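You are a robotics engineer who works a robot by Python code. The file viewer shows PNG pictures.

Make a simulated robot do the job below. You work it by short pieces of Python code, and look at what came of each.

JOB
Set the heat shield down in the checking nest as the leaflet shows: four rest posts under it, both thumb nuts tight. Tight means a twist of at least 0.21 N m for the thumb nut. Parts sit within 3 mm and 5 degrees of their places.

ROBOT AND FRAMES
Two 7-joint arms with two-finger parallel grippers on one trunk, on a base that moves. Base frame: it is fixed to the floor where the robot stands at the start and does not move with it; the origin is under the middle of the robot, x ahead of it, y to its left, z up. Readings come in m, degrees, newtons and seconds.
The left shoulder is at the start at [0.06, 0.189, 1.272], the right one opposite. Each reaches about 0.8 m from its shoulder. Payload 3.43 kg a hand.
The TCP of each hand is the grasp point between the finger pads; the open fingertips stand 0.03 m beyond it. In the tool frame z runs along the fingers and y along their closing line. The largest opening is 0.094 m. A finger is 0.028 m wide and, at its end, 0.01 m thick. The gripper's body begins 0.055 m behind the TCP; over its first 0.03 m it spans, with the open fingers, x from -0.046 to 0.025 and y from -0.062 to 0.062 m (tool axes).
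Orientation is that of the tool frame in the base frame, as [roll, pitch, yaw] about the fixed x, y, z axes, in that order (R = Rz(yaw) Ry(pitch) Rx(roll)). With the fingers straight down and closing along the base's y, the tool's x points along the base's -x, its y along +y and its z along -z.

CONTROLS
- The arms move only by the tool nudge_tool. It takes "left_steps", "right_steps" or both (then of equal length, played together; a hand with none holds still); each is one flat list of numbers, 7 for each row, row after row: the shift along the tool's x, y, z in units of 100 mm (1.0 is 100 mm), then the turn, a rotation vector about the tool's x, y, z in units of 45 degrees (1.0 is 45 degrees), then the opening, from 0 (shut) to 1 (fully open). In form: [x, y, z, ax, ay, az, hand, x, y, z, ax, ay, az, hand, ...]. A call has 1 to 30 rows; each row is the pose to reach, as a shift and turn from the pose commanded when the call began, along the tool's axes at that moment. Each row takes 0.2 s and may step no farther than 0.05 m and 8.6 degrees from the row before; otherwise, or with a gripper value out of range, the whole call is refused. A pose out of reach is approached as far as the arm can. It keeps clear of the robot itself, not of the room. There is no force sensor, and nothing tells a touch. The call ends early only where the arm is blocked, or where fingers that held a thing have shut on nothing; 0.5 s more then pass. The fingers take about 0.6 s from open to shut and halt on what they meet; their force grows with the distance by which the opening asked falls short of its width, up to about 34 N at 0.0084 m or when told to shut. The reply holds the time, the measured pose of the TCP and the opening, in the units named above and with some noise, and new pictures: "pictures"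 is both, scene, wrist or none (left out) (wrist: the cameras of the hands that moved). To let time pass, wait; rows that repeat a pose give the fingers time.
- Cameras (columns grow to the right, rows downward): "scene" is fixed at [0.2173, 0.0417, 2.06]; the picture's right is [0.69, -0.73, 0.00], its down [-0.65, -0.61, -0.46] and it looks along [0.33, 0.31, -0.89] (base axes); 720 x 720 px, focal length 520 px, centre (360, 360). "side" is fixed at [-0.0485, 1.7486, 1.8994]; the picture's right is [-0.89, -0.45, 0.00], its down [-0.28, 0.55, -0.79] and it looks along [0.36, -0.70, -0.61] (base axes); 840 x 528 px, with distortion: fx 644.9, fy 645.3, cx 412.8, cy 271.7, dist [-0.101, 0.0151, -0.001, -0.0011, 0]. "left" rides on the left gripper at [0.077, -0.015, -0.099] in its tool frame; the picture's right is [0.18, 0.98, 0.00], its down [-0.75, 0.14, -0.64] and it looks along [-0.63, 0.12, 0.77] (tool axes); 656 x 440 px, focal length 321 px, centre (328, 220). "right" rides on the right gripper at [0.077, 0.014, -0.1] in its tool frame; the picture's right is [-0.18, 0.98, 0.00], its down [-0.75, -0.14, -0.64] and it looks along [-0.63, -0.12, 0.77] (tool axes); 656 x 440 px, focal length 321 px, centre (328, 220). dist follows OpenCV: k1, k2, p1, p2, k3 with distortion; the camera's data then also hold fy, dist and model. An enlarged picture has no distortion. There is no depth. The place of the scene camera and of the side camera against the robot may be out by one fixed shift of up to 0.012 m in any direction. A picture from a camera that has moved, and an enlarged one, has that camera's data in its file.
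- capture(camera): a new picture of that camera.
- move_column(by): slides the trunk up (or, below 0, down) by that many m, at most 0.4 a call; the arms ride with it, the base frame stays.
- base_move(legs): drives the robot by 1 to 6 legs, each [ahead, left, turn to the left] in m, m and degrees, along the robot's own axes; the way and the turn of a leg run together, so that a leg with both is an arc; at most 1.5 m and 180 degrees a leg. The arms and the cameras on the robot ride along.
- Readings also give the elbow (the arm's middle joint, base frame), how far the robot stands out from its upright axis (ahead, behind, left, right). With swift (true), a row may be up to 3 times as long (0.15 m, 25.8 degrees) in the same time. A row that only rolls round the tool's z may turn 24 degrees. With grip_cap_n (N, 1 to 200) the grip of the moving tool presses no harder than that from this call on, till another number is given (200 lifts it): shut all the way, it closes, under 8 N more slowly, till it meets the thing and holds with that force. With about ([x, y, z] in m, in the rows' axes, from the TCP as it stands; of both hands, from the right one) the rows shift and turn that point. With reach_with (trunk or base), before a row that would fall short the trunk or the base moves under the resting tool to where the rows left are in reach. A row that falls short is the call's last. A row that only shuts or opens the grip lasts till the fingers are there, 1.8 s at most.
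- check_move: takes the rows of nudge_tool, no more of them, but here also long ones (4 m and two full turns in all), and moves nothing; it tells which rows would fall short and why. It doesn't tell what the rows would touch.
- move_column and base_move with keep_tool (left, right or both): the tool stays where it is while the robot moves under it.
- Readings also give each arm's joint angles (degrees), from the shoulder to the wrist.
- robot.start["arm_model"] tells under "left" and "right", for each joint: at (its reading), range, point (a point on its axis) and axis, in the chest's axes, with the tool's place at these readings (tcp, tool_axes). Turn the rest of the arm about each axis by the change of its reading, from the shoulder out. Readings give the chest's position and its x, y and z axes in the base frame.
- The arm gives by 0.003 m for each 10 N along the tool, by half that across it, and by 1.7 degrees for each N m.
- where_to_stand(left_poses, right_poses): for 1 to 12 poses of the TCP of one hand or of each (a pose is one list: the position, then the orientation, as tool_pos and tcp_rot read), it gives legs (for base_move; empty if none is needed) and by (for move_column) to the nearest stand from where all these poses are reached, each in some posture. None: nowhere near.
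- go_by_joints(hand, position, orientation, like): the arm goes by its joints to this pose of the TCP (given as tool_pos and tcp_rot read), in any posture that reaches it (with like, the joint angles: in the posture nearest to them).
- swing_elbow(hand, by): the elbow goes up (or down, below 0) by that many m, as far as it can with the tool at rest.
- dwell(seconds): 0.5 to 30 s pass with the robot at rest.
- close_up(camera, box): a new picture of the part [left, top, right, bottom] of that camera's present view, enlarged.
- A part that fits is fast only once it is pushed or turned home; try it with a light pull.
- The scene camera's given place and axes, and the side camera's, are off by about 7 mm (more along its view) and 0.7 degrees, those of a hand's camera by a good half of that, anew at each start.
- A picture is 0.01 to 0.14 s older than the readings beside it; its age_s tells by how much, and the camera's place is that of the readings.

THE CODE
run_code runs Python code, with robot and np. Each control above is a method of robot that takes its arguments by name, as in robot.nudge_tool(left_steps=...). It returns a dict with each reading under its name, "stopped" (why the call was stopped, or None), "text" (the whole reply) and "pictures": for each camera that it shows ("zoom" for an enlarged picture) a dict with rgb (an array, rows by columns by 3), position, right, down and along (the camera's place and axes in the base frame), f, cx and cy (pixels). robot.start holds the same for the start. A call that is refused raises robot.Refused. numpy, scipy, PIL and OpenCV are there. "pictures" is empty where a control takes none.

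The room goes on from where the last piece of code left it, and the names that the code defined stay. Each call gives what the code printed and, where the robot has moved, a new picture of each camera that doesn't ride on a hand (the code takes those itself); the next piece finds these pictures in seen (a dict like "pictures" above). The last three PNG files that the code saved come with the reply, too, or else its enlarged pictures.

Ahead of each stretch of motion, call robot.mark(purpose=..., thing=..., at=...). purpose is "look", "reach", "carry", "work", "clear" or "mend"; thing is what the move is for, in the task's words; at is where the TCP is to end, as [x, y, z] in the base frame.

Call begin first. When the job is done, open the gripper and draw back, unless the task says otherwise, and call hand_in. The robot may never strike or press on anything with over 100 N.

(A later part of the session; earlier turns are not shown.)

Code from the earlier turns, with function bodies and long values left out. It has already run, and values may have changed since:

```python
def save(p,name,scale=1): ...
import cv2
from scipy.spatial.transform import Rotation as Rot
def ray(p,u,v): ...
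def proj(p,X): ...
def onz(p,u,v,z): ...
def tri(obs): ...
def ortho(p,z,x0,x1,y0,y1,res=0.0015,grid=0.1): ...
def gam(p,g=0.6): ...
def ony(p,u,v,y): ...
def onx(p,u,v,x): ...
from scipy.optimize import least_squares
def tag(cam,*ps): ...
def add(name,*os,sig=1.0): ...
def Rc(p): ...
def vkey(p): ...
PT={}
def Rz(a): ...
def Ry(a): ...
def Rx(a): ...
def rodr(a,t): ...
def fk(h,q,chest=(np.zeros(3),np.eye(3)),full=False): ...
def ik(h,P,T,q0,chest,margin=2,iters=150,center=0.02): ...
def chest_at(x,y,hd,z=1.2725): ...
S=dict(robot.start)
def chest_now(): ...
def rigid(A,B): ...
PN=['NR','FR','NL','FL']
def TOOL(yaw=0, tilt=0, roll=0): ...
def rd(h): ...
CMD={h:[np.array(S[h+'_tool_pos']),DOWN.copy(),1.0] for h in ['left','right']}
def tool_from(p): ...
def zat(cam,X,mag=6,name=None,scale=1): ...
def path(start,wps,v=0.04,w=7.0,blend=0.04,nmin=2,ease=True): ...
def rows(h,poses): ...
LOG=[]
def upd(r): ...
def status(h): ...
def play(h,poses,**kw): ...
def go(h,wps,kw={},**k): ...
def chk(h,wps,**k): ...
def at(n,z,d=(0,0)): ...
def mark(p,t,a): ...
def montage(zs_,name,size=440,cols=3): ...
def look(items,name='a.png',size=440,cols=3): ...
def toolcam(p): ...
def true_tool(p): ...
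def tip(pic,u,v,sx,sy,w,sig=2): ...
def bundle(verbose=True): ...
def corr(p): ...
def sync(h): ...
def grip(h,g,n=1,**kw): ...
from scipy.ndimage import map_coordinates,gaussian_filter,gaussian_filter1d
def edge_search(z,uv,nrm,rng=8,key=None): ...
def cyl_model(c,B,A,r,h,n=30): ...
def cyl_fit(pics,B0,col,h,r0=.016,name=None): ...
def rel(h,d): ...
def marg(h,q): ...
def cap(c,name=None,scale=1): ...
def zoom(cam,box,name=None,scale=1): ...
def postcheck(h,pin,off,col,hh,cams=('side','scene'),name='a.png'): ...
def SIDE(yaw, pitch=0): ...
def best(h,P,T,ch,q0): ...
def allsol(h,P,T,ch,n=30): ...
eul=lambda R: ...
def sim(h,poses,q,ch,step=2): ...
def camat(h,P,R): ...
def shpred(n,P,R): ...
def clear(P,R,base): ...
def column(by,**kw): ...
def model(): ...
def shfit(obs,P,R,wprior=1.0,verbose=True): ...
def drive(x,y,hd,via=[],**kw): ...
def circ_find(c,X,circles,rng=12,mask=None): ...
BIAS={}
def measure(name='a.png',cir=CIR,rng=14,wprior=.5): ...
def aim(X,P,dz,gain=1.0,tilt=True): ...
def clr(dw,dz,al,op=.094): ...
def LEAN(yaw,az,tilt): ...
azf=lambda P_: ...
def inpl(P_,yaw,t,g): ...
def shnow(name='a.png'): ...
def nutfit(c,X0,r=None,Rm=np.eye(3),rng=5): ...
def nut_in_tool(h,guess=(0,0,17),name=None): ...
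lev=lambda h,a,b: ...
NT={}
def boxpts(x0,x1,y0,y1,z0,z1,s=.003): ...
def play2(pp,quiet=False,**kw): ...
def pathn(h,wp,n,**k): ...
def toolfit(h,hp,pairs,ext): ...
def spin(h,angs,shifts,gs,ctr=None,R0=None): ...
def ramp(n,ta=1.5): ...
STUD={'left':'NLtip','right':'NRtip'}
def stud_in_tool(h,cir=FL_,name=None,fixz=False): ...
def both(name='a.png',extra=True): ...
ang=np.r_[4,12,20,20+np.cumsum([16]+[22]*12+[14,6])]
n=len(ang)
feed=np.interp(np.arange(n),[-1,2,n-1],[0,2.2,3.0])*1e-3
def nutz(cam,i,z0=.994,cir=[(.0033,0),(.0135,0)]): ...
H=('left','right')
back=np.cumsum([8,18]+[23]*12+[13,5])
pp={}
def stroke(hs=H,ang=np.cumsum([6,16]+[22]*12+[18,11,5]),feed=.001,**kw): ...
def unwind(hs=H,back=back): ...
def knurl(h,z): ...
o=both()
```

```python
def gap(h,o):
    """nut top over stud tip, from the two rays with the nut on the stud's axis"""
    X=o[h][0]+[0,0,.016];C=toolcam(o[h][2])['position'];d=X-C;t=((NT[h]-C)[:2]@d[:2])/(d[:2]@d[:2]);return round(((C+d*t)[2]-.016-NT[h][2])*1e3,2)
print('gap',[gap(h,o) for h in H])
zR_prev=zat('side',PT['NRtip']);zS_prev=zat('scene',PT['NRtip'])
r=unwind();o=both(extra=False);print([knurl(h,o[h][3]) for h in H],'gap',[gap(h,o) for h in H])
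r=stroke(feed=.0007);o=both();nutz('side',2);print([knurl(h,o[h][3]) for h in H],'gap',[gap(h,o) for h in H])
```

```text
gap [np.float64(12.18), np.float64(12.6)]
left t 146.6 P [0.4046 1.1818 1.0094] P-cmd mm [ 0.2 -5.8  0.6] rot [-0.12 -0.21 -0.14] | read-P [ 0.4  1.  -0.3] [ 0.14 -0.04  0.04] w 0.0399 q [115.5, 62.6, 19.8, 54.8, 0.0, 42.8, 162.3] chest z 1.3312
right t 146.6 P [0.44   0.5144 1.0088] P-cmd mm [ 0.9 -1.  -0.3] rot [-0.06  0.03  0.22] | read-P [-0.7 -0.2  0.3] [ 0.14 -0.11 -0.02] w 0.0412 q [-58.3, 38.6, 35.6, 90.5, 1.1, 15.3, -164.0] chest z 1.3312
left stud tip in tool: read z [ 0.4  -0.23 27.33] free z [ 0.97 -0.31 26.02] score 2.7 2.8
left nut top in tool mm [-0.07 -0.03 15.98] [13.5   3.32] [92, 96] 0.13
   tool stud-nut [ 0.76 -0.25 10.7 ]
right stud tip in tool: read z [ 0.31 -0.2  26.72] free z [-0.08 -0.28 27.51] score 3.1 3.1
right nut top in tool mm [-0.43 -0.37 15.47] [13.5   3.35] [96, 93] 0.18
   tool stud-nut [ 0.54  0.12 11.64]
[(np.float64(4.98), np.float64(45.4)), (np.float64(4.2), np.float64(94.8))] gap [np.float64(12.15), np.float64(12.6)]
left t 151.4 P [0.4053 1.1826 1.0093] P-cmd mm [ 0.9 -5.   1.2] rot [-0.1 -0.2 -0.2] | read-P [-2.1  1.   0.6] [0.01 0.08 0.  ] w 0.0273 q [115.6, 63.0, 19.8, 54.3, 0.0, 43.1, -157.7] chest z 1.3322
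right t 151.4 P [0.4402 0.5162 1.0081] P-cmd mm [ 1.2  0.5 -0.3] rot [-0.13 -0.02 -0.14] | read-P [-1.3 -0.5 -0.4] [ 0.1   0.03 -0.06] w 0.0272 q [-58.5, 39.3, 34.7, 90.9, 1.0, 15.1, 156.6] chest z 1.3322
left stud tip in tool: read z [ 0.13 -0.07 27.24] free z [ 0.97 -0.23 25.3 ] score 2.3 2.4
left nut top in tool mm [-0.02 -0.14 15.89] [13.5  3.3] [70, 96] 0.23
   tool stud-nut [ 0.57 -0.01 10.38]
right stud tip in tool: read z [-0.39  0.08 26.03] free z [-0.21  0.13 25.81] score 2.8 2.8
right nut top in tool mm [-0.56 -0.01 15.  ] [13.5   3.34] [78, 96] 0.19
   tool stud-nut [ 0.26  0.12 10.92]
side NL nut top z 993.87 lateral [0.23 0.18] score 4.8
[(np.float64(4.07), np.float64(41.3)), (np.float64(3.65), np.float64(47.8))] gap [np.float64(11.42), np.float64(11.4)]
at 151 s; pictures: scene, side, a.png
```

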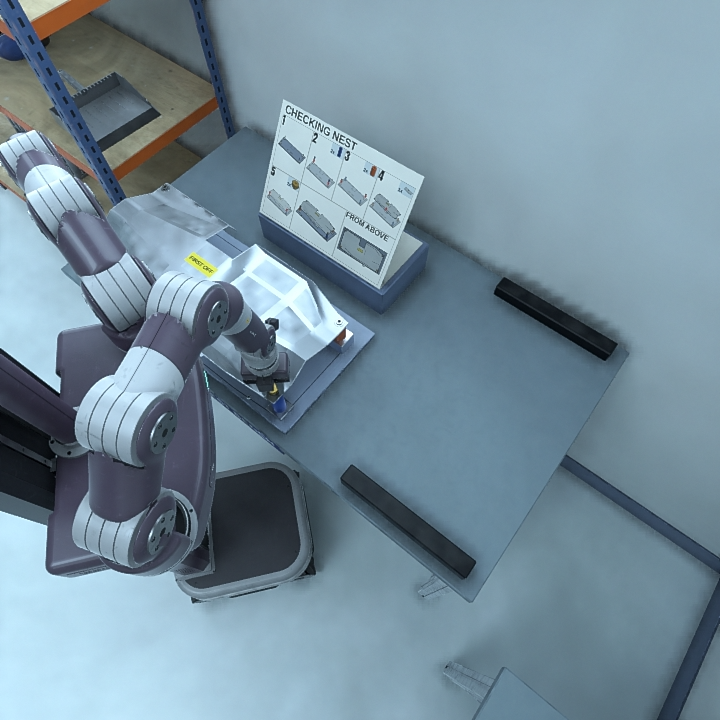

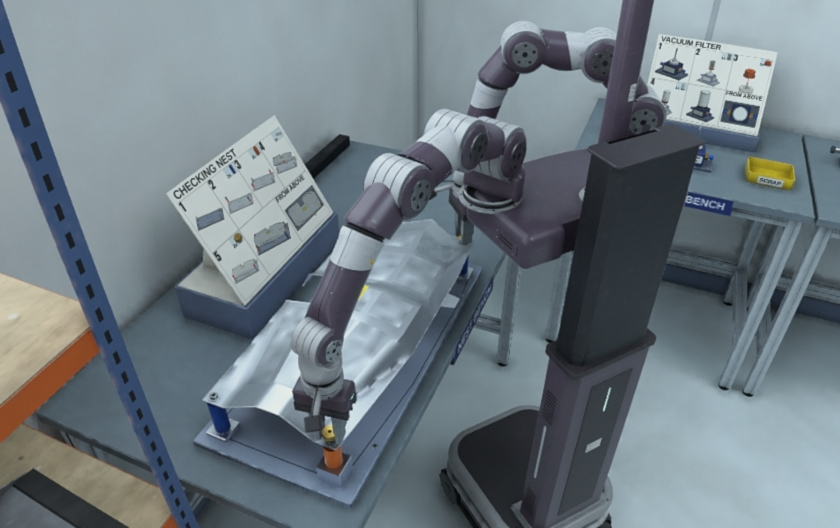

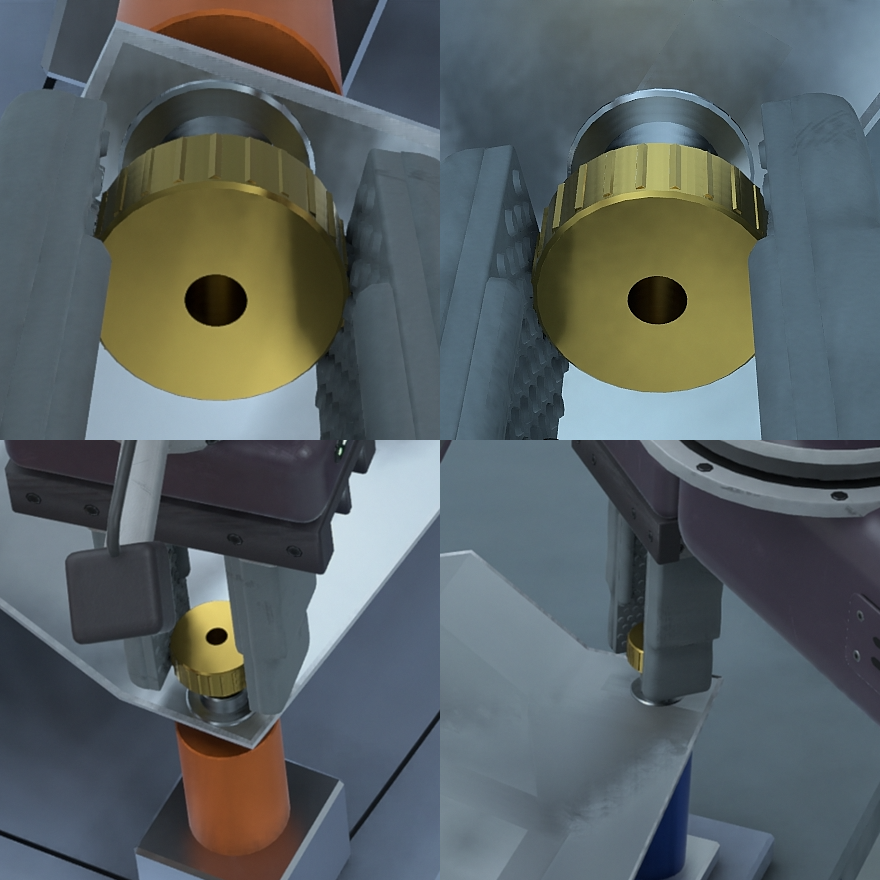

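```python
def edge_yaw(h,show=None):
    """true tool yaw error (deg, + = lagging a clockwise turn) from the shield's two edges next to the stud"""
    p=cap(h);z=zoom(h,[164,0,492,220],show);c=toolcam(z);R=CMD[h][1];X=stud_last[h];P=PT[STUD[h]]-R@X;out=[]
    for A,B in EDGES[h]:
        s=np.linspace(0,1,120)[:,None];W=A*(1-s)+B*s;Y=(W-P)@R;uv=proj(c,Y)
        ok=(uv[:,0]>12)&(uv[:,0]<644)&(uv[:,1]>12)&(uv[:,1]<262)&((Y-c['position'])@c['along']>0)
        out.append(int(ok.sum()))
    return out
BASEPIC={h:cap(h) for h in H}
def yawerr(h):
    R=tool_from(cap(h))[1];Rr=rd(h)[1]
    return [round(np.degrees(Rot.from_matrix(x@CMD[h][1].T).as_rotvec()[2]),2) for x in(R,Rr)]
print({h:yawerr(h) for h in H})
r=unwind();o=both(extra=False);print([knurl(h,o[h][3]) for h in H],'gap',[gap(h,o) for h in H])
part=np.cumsum([6,16,22,22,20,14,7])
r=stroke(ang=part,feed=.0003);o=both();nutz('side',2);print([knurl(h,o[h][3]) for h in H],'gap',[gap(h,o) for h in H],{h:yawerr(h) for h in H})
```

```text
{'left': [np.float64(-0.2), np.float64(-0.2)], 'right': [np.float64(-0.14), np.float64(-0.2)]}
left t 156.3 P [0.4043 1.1841 1.0098] P-cmd mm [-0.1 -3.5  1.7] rot [-0.02 -0.15 -0.44] | read-P [-0.2 -0.5 -0.3] [ 0.09 -0.01  0.14] w 0.0402 q [115.5, 62.5, 19.9, 54.7, 0.0, 42.9, 162.1] chest z 1.3318
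right t 156.3 P [0.4403 0.514  1.0092] P-cmd mm [ 1.7 -1.3  0.8] rot [-0.36 -0.08 -0.05] | read-P [-1.7  1.3 -1.1] [ 0.05 -0.05  0.05] w 0.0402 q [-58.5, 38.2, 36.6, 89.7, -0.1, 15.6, -162.5] chest z 1.3318
left stud tip in tool: read z [ 0.09 -0.28 27.72] free z [ 0.87 -0.39 25.89] score 2.8 2.9
left nut top in tool mm [-0.31 -0.09 17.04] [13.5   3.31] [93, 96] 0.16
   tool stud-nut [ 0.78 -0.25  9.77]
right stud tip in tool: read z [-0.07 -0.17 27.14] free z [-0.04 -0.17 27.07] score 2.8 2.8
right nut top in tool mm [-0.16 -0.07 15.51] [13.5   3.35] [94, 86] 0.17
   tool stud-nut [ 0.1 -0.1 11.6]
[(np.float64(-4.94), np.float64(61.2)), (np.float64(-6.25), np.float64(58.6))] gap [np.float64(11.26), np.float64(11.74)]
left t 159.1 P [0.405  1.183  1.0091] P-cmd mm [ 0.5 -4.1  1.3] rot [ 0.29 -0.   -0.32] | read-P [ 0.1  0.8 -0. ] [-0.12 -0.18 -0.08] w 0.0273 q [115.5, 62.1, 20.3, 55.1, 0.0, 42.3, 55.1] chest z 1.3329
right t 159.1 P [0.4394 0.5151 1.0087] P-cmd mm [0.9 0.  0.6] rot [-0.03 -0.02 -0.27] | read-P [-0.8  0.5 -0.6] [-0.05 -0.08 -0.03] w 0.0271 q [-58.3, 38.5, 35.9, 90.4, 0.9, 15.1, -56.3] chest z 1.3329
left stud tip in tool: read z [ 0.12 -0.27 27.05] free z [ 0.05 -0.25 27.18] score 2.6 2.6
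left nut top in tool mm [-0.05 -0.13 16.72] [13.5  3.3] [73, 96] 0.26
   tool stud-nut [ 0.14 -0.13 10.4 ]
right stud tip in tool: read z [ 0.42 -0.07 26.6 ] free z [ 1.28  0.12 24.76] score 2.8 3.0
right nut top in tool mm [ 0.42  0.04 15.48] [13.5   3.33] [72, 96] 0.24
   tool stud-nut [ 0.43 -0.02 10.2 ]
side NL nut top z 993.57 lateral [0.2  0.16] score 6.0
[(np.float64(-4.97), np.float64(69.3)), (np.float64(-6.01), np.float64(44.1))] gap [np.float64(10.68), np.float64(10.92)] {'left': [np.float64(-0.32), np.float64(-0.4)], 'right': [np.float64(-0.27), np.float64(-0.3)]}
at 159 s; pictures: scene, side, a.png
```

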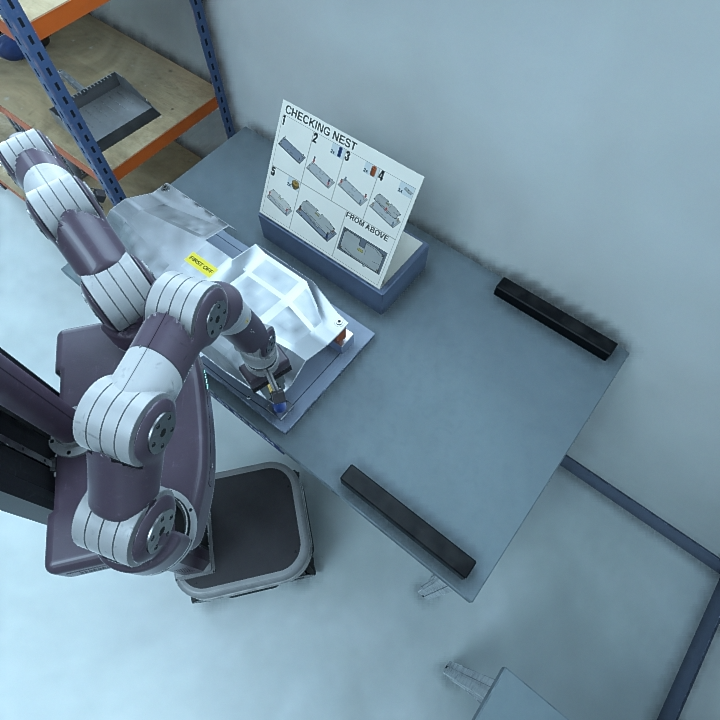

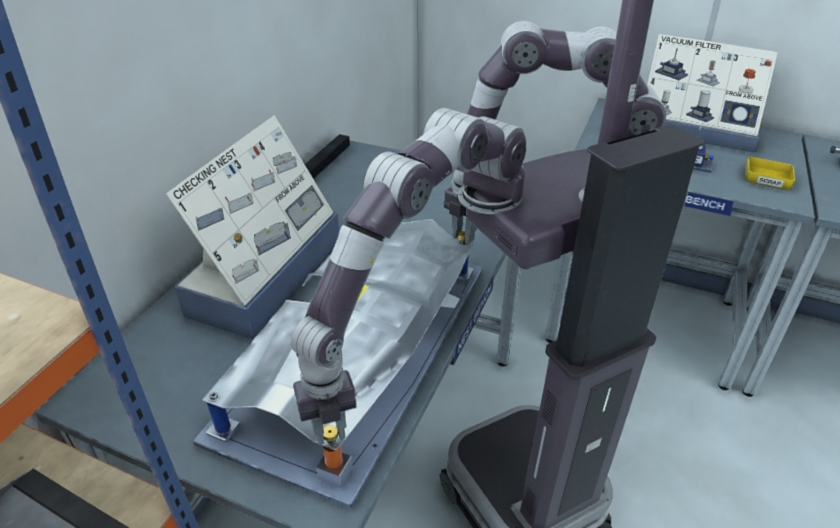

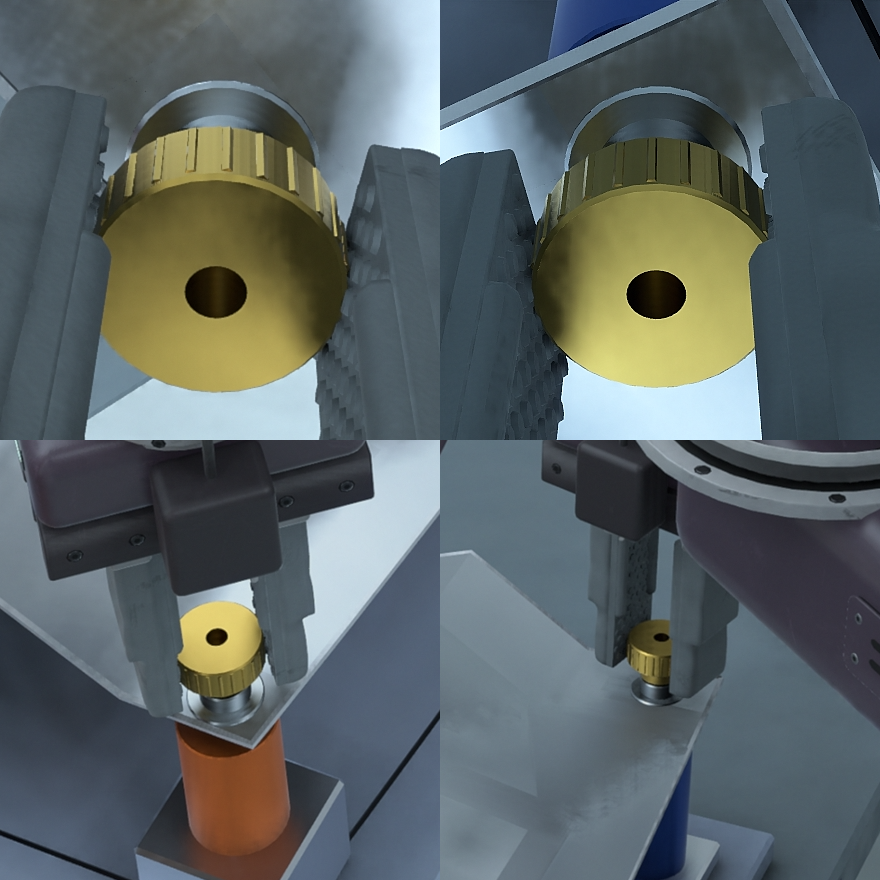

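```python
def turn(hs,ang,feed=0.,**kw):
    u=ang/ang[-1]
    return play2({h:spin(h,ang,np.c_[0*u,0*u,-feed*u],[0.]*len(ang),NT[h]*[1,0,0]) for h in hs},**kw)
def report():
    global o
    import io,contextlib
    with contextlib.redirect_stdout(io.StringIO()): o=both()
    nutz('side',2,.993);nutz('side',0,.993);print('knurl',[float(knurl(h,o[h][3])[0]) for h in H],'gap',[float(gap(h,o)) for h in H],{h:[float(a) for a in yawerr(h)] for h in H})
nutz('side',0,.993)
r=turn(H,part,.0003);report()
```

```text
side NR nut top z 994.63 lateral [0.03 0.01] score 3.6
left t 160.8 P [0.4046 1.1825 1.0101] P-cmd mm [ 0.2 -4.7  2.6] rot [ 0.38 -0.33 -0.2 ] | read-P [ 0.4  1.3 -1.3] [ 0.09  0.08 -0.2 ] w 0.0273 q [115.6, 62.0, 20.4, 55.3, 0.1, 42.0, -51.9] chest z 1.3329
right t 160.8 P [0.4397 0.516  1.0068] P-cmd mm [ 1.   1.6 -1. ] rot [ 0.02 -0.42 -0.22] | read-P [-1.  -0.8  1. ] [-0.17  0.13  0.02] w 0.0271 q [-58.3, 38.5, 36.0, 90.6, 0.7, 14.7, 50.8] chest z 1.3329
side NL nut top z 989.66 lateral [-0.54 -0.43] score 1.0
side NR nut top z 994.23 lateral [-0.03 -0.01] score 2.4
knurl [-5.81, -5.24] gap [10.56, 10.36] {'left': [-0.2, -0.4], 'right': [-0.22, -0.2]}
at 161 s; pictures: scene, side, a.png
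```

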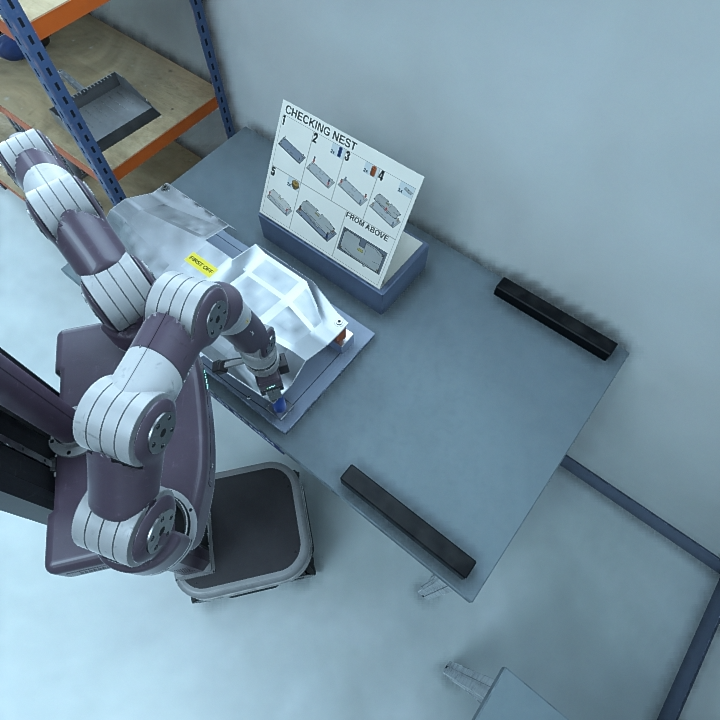

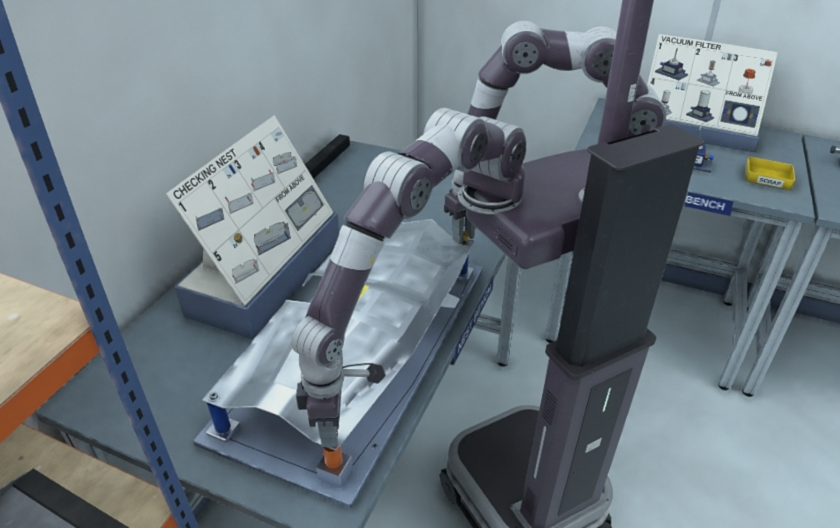

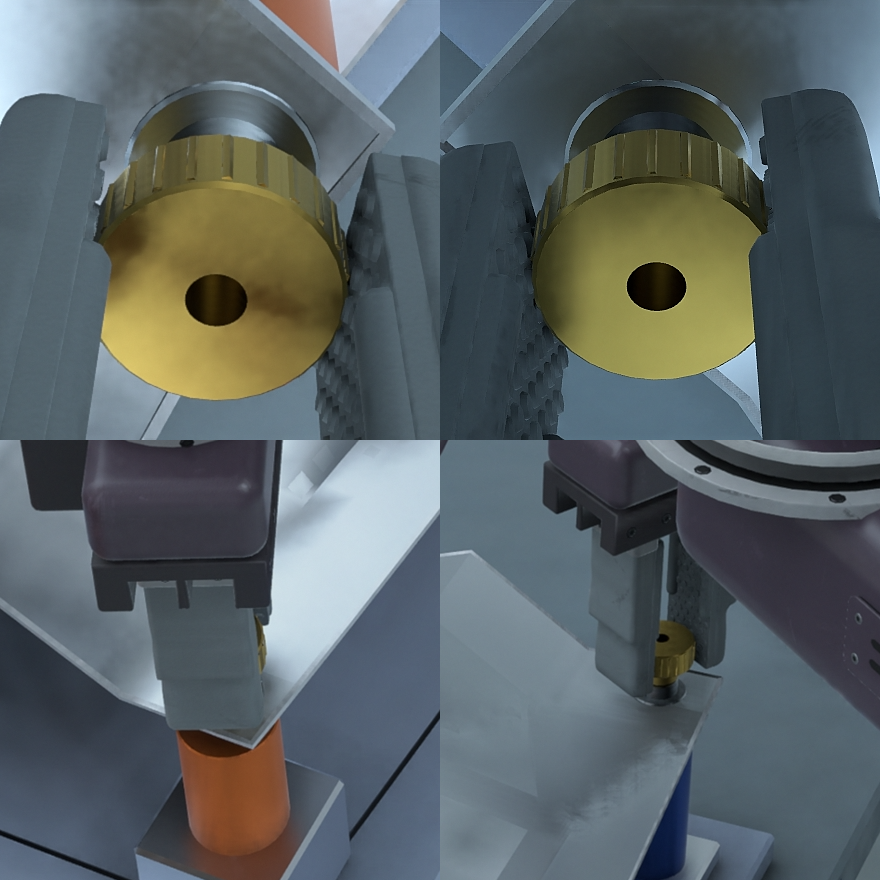

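```python
r=turn(H,part*106/107,.0003);report()
```

```text
left t 162.6 P [0.4054 1.1825 1.008 ] P-cmd mm [ 0.8 -5.1  0.8] rot [ 0.1  -0.49 -0.19] | read-P [-0.9  0.8  1.5] [ 0.09  0.02 -0.11] w 0.0273 q [115.6, 62.4, 20.2, 54.8, 0.3, 42.5, -158.1] chest z 1.3329
right t 162.6 P [0.4408 0.5147 1.0077] P-cmd mm [2.4 0.3 0.2] rot [ 0.05 -0.35 -0.3 ] | read-P [-2.9 -0.1  0.4] [-0.    0.01  0.  ] w 0.0271 q [-58.3, 38.7, 35.6, 90.9, 1.2, 14.6, 156.3] chest z 1.3329
side NL nut top z 992.96 lateral [0.22 0.18] score 4.9
side NR nut top z 995.92 lateral [3.54 1.41] score 1.6
knurl [-4.49, -6.27] gap [10.35, 10.18] {'left': [-0.19, -0.3], 'right': [-0.3, -0.3]}
at 163 s; pictures: scene, side, a.png
```

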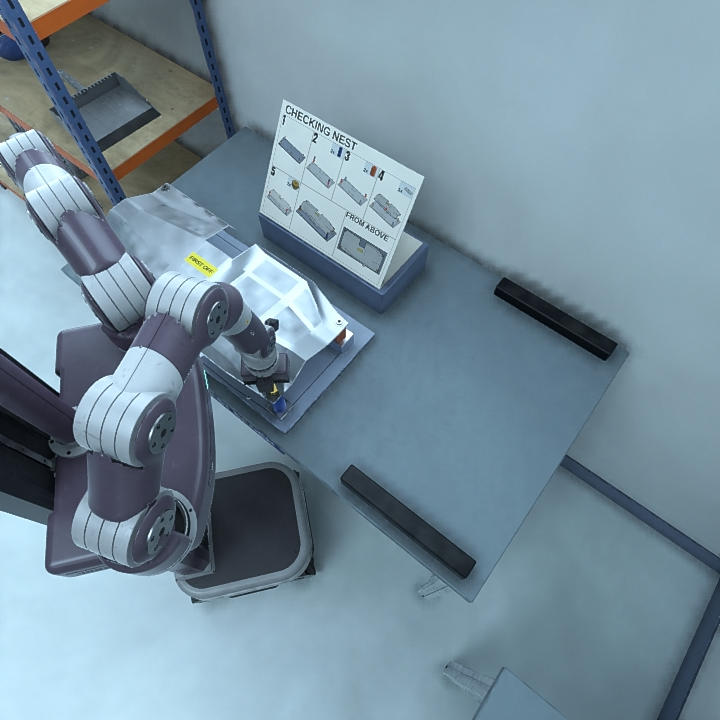

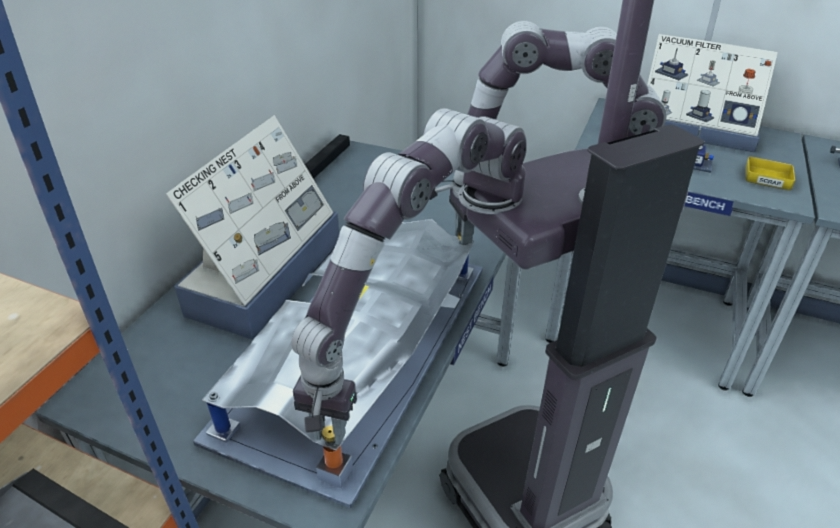

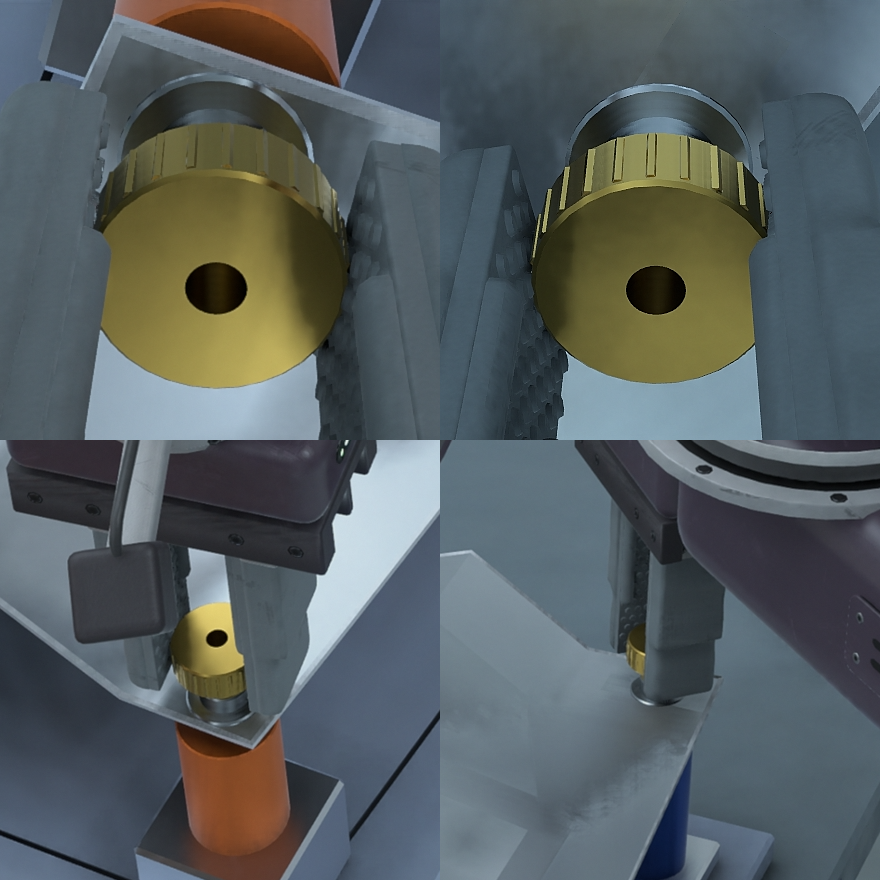

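```python
BASEPIC={h:cap(h) for h in H}
r=unwind();report()
r=stroke(ang=part,feed=.0003);report()
```

```text
left t 166.8 P [0.4041 1.1827 1.0088] P-cmd mm [-0.5 -4.8  1.6] rot [-0.17 -0.28 -0.03] | read-P [1.4 0.7 0.9] [ 0.11 -0.14  0.04] w 0.0402 q [115.6, 62.7, 19.8, 54.5, 0.2, 43.1, 162.2] chest z 1.3312
right t 166.8 P [0.4383 0.5143 1.0081] P-cmd mm [-0.4 -0.5  0.6] rot [-0.11  0.09 -0.06] | read-P [-0.8 -0.1  0.3] [ 0.1  -0.18  0.06] w 0.0401 q [-58.3, 38.0, 37.0, 89.6, 0.8, 15.5, -163.4] chest z 1.3312
side NL nut top z 997.08 lateral [1.33 1.06] score 1.5
side NR nut top z 994.52 lateral [-1.88 -0.74] score 1.1
knurl [-1.12, -1.43] gap [10.31, 10.82] {'left': [-0.03, 0.0], 'right': [-0.06, -0.0]}
left t 169.5 P [0.4053 1.1834 1.0082] P-cmd mm [ 0.7 -4.   1.3] rot [0.11 0.09 0.05] | read-P [-0.8  0.5  0.4] [ 0.06 -0.13 -0.05] w 0.0271 q [115.4, 62.8, 19.9, 54.5, -0.3, 42.8, 55.9] chest z 1.3312
right t 169.5 P [0.4375 0.5151 1.0083] P-cmd mm [-2.  -0.4  1.1] rot [ 0.03  0.01 -0.16] | read-P [ 0.7 -0.4 -0.3] [-0.19  0.01  0.16] w 0.0271 q [-58.4, 38.3, 36.7, 89.4, 0.8, 15.5, -56.3] chest z 1.3312
side NL nut top z 992.68 lateral [0.22 0.17] score 5.9
side NR nut top z 993.72 lateral [0.03 0.01] score 3.5
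knurl [-0.76, -0.47] gap [9.84, 10.05] {'left': [0.05, -0.0], 'right': [-0.16, 0.0]}
at 170 s; pictures: scene, side, a.png
```

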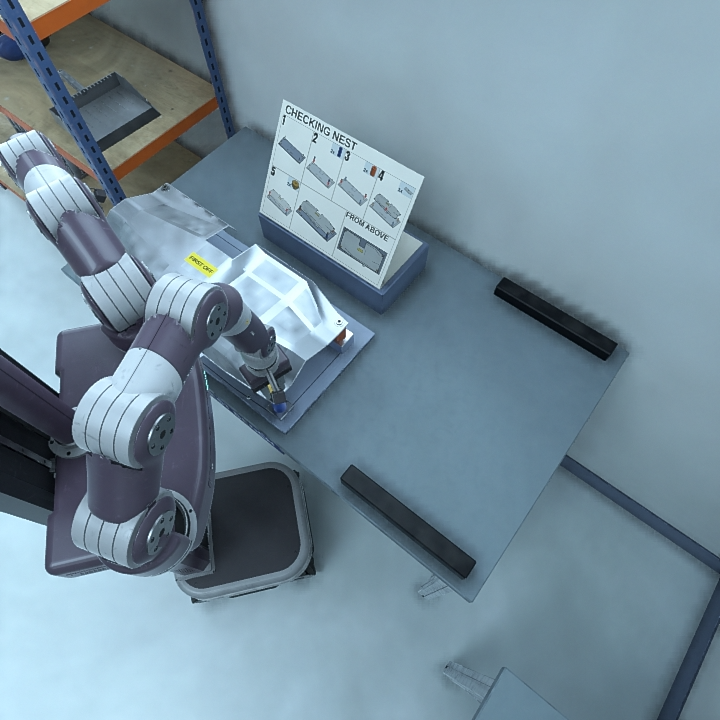

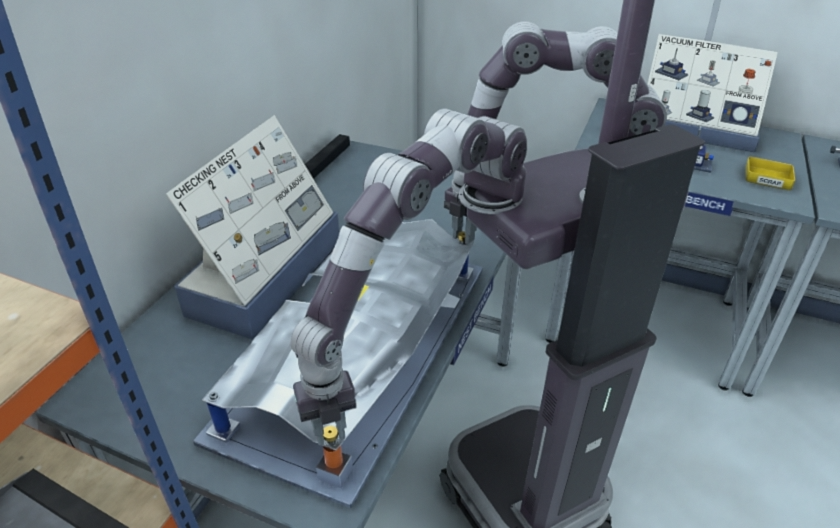

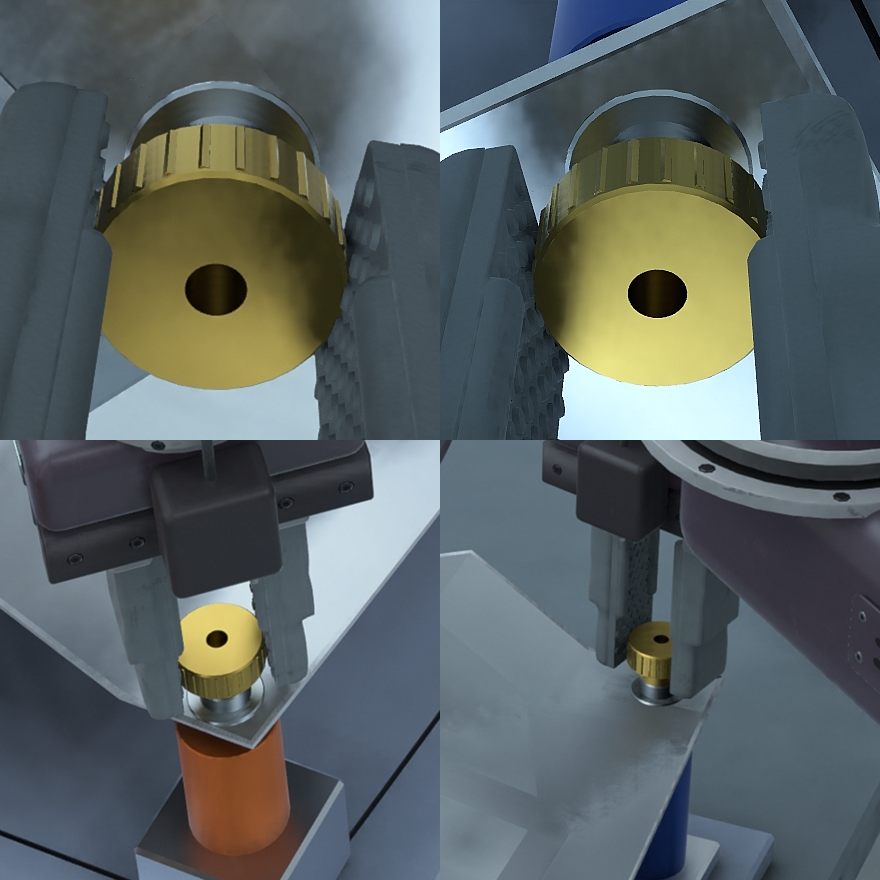

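```python
r=turn(H,np.cumsum([6,16]+[22]*7+[20,12,5]),.0006);report()
ye={h:np.mean(yawerr(h)) for h in H}
if max(ye.values())<.2:
    BASEPIC={h:cap(h) for h in H}
    r=unwind();report()
    r=stroke(ang=part,feed=.0003);report()
```

```text
left t 172.3 P [0.4043 1.1825 1.0079] P-cmd mm [-0.2 -5.2  1.6] rot [ 0.01 -0.36  0.31] | read-P [0.9 1.9 0.3] [ 0.05  0.07 -0.11] w 0.0273 q [115.6, 62.8, 20.0, 54.4, 0.2, 42.7, -157.5] chest z 1.3312
right t 172.3 P [0.4404 0.5154 1.0061] P-cmd mm [ 0.7 -0.4 -0.5] rot [-0.04  0.13  0.4 ] | read-P [-1.   0.7  0.2] [0.07 0.1  0.1 ] w 0.0272 q [-58.3, 39.2, 35.4, 90.1, 1.3, 15.4, 155.6] chest z 1.3312
side NL nut top z 992.49 lateral [0.23 0.18] score 4.9
side NR nut top z 993.42 lateral [-0.1  -0.04] score 1.3
knurl [0.9, 0.24] gap [9.98, 9.89] {'left': [0.31, 0.2], 'right': [0.4, 0.5]}
at 172 s; pictures: scene, side, a.png
```

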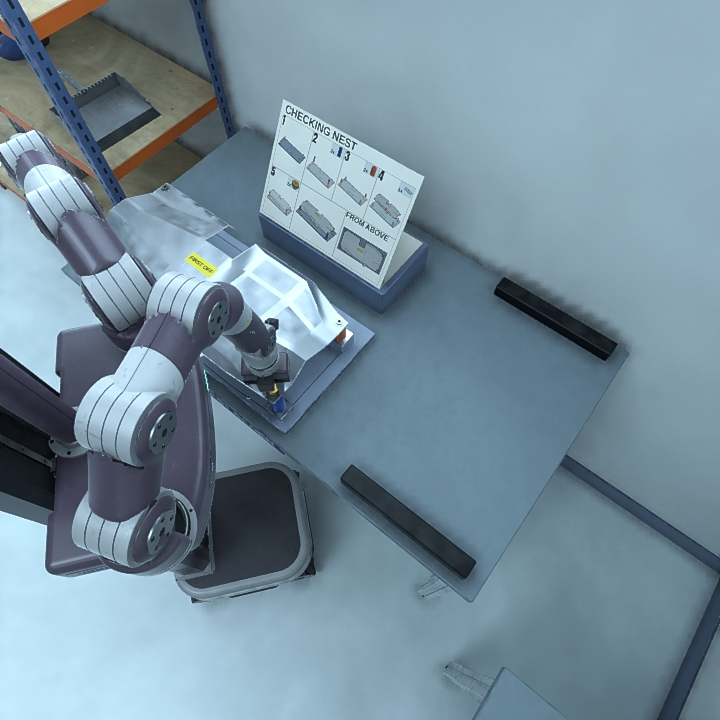

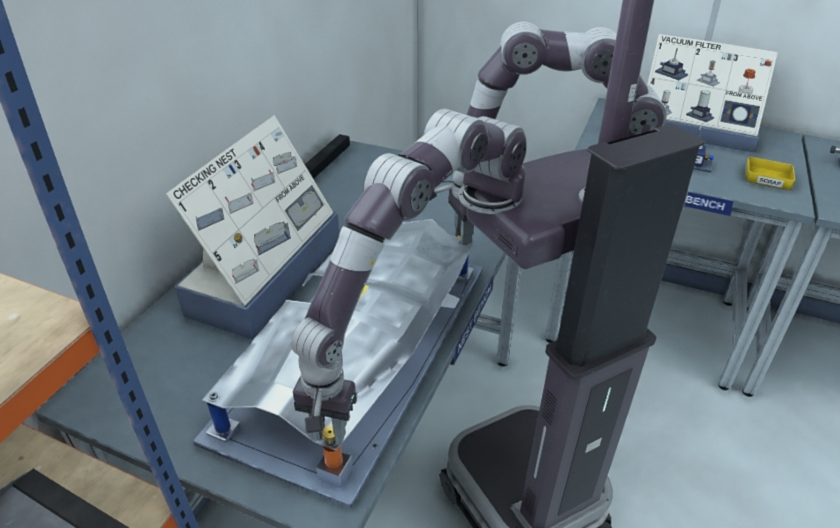

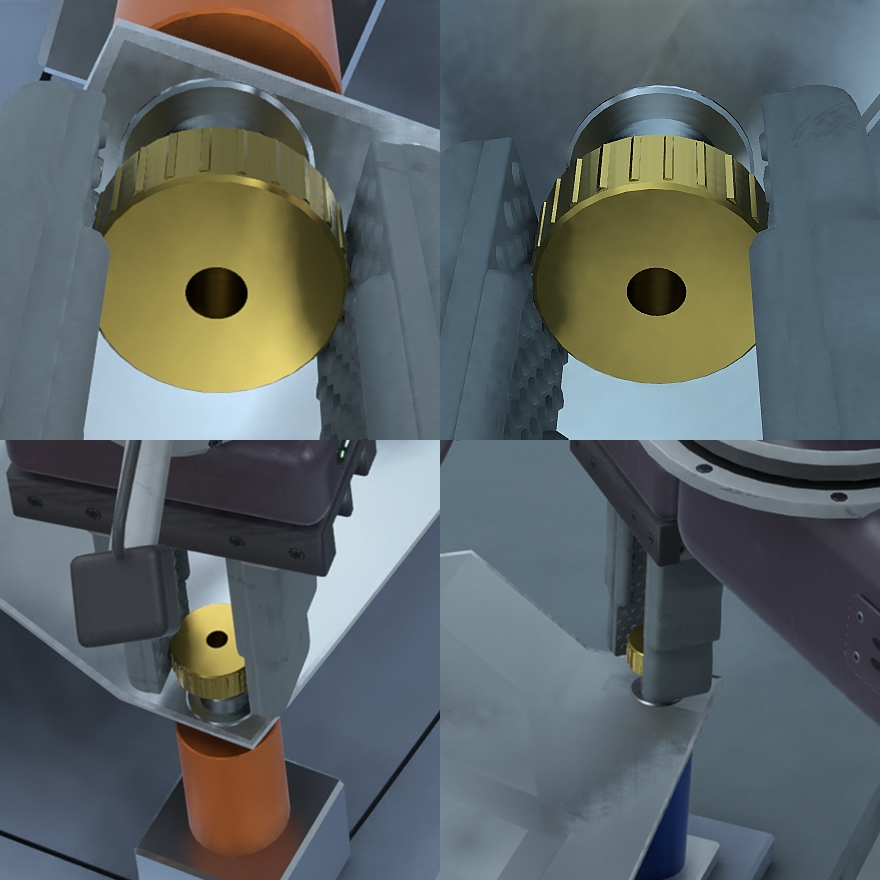

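```python
NOW={h:cap(h) for h in H}
im=np.vstack([np.hstack([BASEPIC[h]['rgb'],NOW[h]['rgb']]) for h in H]);save(im,'a.png')
def relrot(h,a,b,show=None):
    ga=cv2.cvtColor(a['rgb'],cv2.COLOR_RGB2GRAY);gb=cv2.cvtColor(b['rgb'],cv2.COLOR_RGB2GRAY);t=toolcam(a)
    A=gaussian_filter(ga.astype(float),1.2);B=gaussian_filter(gb.astype(float),1.2);A-=gaussian_filter(A,6);B-=gaussian_filter(B,6)
    vv,uu=np.mgrid[0:440,0:656];lim=(245+.12*(uu-90)) if h=='left' else (245+.12*(560-uu))
    m=(vv<lim-8)&(vv>8)&(uu>8)&(uu<647)&~((abs(uu-328)<70+np.clip(vv-120,0,200)*.75)&(vv>105))
    gy,gx=np.gradient(A);m&=np.hypot(gx,gy)>1.5;u_,v_=uu[m]+.5,vv[m]+.5
    d=t['along']+((u_-t['cx'])/t['f'])[:,None]*t['right']+((v_-t['cy'])/t['f'])[:,None]*t['down']
    P,R=true_tool(a);dw=d@R.T;C=P+R@t['position']
    def hit(z): s_=(z-C[2])/dw[:,2];return s_,C+dw*s_[:,None]
    from matplotlib.path import Path as MP
    return None
print({h:S[h+'_joint angles'] for h in H})
for h in H: print(h,[round(float(np.degrees(Rot.from_matrix(l[4]@l[2].T).as_rotvec()[2]+Rot.from_matrix(l[6]@l[2].T).as_rotvec()[2])/2),2) for l in LOG if l[0]==h][-15:])
```

```text
{'left': [115.6, 62.8, 20.0, 54.4, 0.2, 42.7, -157.5], 'right': [-58.3, 39.2, 35.4, 90.1, 1.3, 15.4, 155.6]}
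left [-0.34, 0.05, 0.01, -0.17, 0.23, -0.07, -0.12, -0.2, -0.37, -0.36, -0.3, -0.25, -0.02, 0.03, 0.26]
right [-0.2, -0.24, -0.19, -0.0, 0.18, 0.14, 0.21, -0.17, -0.02, -0.29, -0.21, -0.3, -0.03, -0.08, 0.45]
at 172 s; pictures: a.png
```

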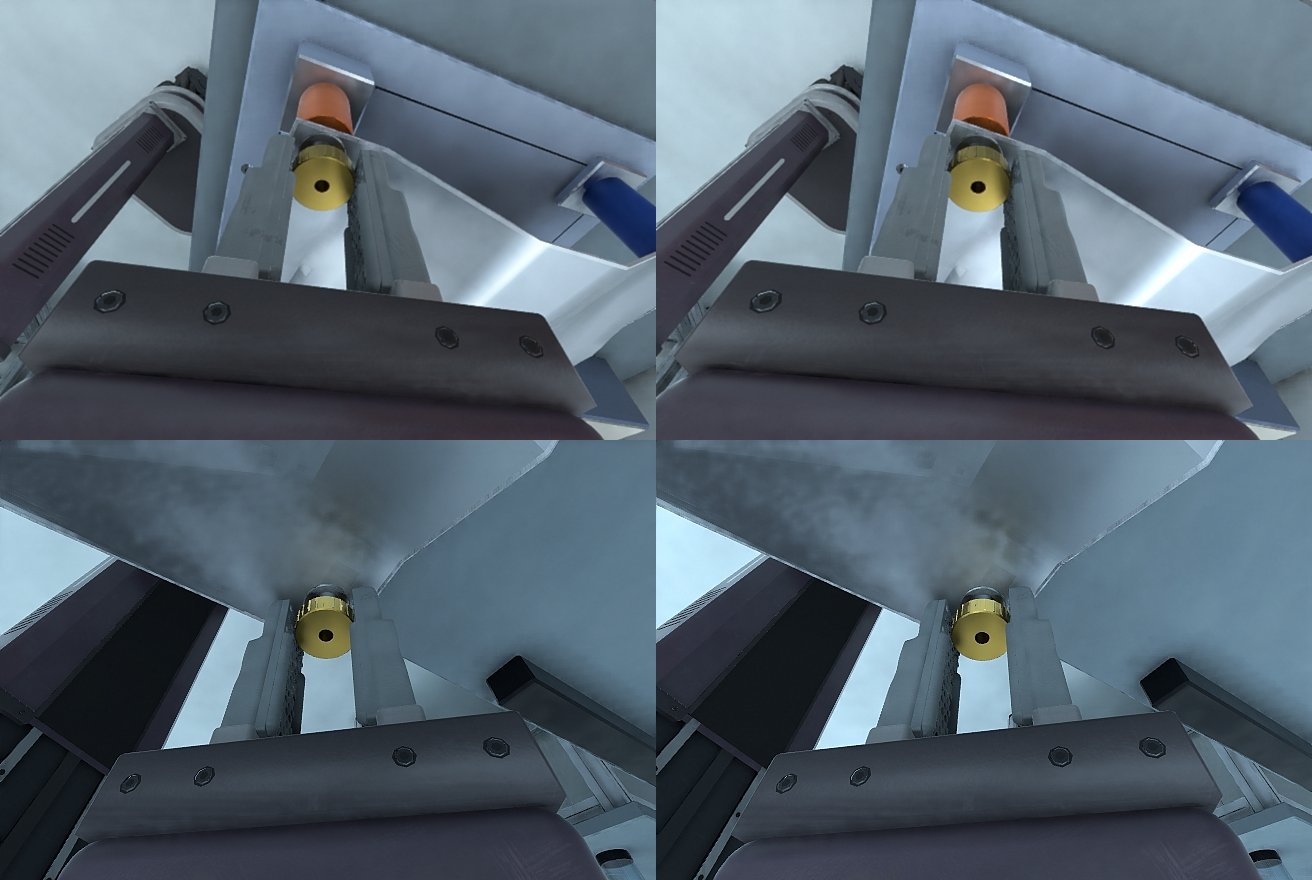

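```python
FEAT={'left':[(300,43,.865),(375,85,.865),(245,168,.866),(597,157,.865),(557,200,.875),(540,238,1.01),(630,266,.964),(152,138,.35),(128,162,.5),(75,220,.7),(190,70,.05)],
'right':[(519,217,.851),(487,240,.851),(535,238,.891),(398,127,.964),(548,12,1.0),(610,418,.86),(33,282,.86),(112,120,.964),(226,166,.95)][:7]}
def relpose(h,a,b,turn=0):
    P,R=true_tool(a);ca=corr(a);t=toolcam(a);W=np.array([onz(ca,u+.5,v+.5,z) for u,v,z in FEAT[h]]);Y=(W-P)@R
    ga,gb=[cv2.cvtColor(gam(x,.6),cv2.COLOR_RGB2GRAY) for x in(a,b)]
    f=lambda x:proj(t,(Y-x[:3]*1e-3)@(Rz(turn)@Rot.from_rotvec(np.radians(x[3:])).as_matrix()))-.5
    p0=np.array(FEAT[h],np.float32)[:,:2].reshape(-1,1,2).copy();g=f(np.zeros(6)).astype(np.float32).reshape(-1,1,2).copy()
    p1,st,er=cv2.calcOpticalFlowPyrLK(ga,gb,p0,g,winSize=(13,13),maxLevel=1,flags=cv2.OPTFLOW_USE_INITIAL_FLOW);ok=st.ravel()>0;p1=p1.reshape(-1,2)
    s=least_squares(lambda x:np.r_[((f(x)-p1)[ok]/.2).ravel(),x/[.7,.7,1.5,.4,.4,2]],np.zeros(6),loss='soft_l1')
    cov=np.linalg.inv(s.jac.T@s.jac);print(h,'lag %.2f +- %.2f deg'%(-s.x[5],cov[5,5]**.5),s.x.round(2),'px res',(np.abs(s.fun[:-6]).mean()*.2).round(2),ok.sum());return -s.x[5]
for h in H: relpose(h,BASEPIC[h],NOW[h])
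```

```text
left lag 0.70 +- 0.05 deg [ 0.64  0.04  0.46  0.15 -0.01 -0.7 ] px res 0.71 11
right lag 0.81 +- 0.05 deg [ 2.63 -1.62 -2.24  0.09 -0.06 -0.81] px res 0.8 7
at 172 s; pictures: none, as the robot has not moved
```

```python
K0={h:float(knurl(h,o[h][3])[0]) for h in H};Z0={h:o[h][3] for h in H};sideL0=zat('side',PT['NLtip'])
ang=np.array([0,0,1,3,5,7,9,10.])
r=play2({h:spin(h,ang,np.zeros((8,3)),[0.]*8,NT[h]*[1,0,0]) for h in H},grip_cap_n=30)
report()
NOW2={h:cap(h) for h in H}
for h in H: relpose(h,BASEPIC[h],NOW2[h],10);relpose(h,NOW[h],NOW2[h],10)
print(K0)
```

```text
left t 174.8 P [0.4058 1.1838 1.0079] P-cmd mm [ 1.2 -3.9  1.6] rot [ 0.16 -0.41  0.1 ] | read-P [-0.5  0.6  0.3] [-0.01  0.15 -0.1 ] w 0.027 q [115.5, 62.7, 20.1, 54.5, 0.1, 42.6, -167.5] chest z 1.3312
right t 174.8 P [0.441  0.5157 1.0062] P-cmd mm [ 1.2 -0.  -0.4] rot [-0.18 -0.    0.35] | read-P [-1.6  0.5 -0.1] [ 0.12  0.08 -0.15] w 0.0272 q [-58.4, 39.2, 35.4, 90.2, 0.9, 15.3, 166.2] chest z 1.3312
side NL nut top z 992.52 lateral [0.32 0.26] score 3.5
side NR nut top z 990.69 lateral [1.21 0.48] score 1.1
knurl [6.37, 6.89] gap [9.84, 9.86] {'left': [0.1, 0.0], 'right': [0.35, 0.2]}
left lag 0.23 +- 0.04 deg [-0.7   2.45  1.05  0.43  0.15 -0.23] px res 1.22 10
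left lag -0.33 +- 0.10 deg [-2.28 -0.53  4.71  0.11  0.26  0.33] px res 7.86 10
right lag 0.49 +- 0.03 deg [ 0.82  0.32  2.29 -0.08 -0.55 -0.49] px res 0.2 5
right lag -1.01 +- 0.03 deg [ 2.29  6.04 11.22 -0.06 -2.33  1.01] px res 0.43 5
{'left': 0.9, 'right': 0.24}
at 175 s; pictures: scene, side, a.png
```

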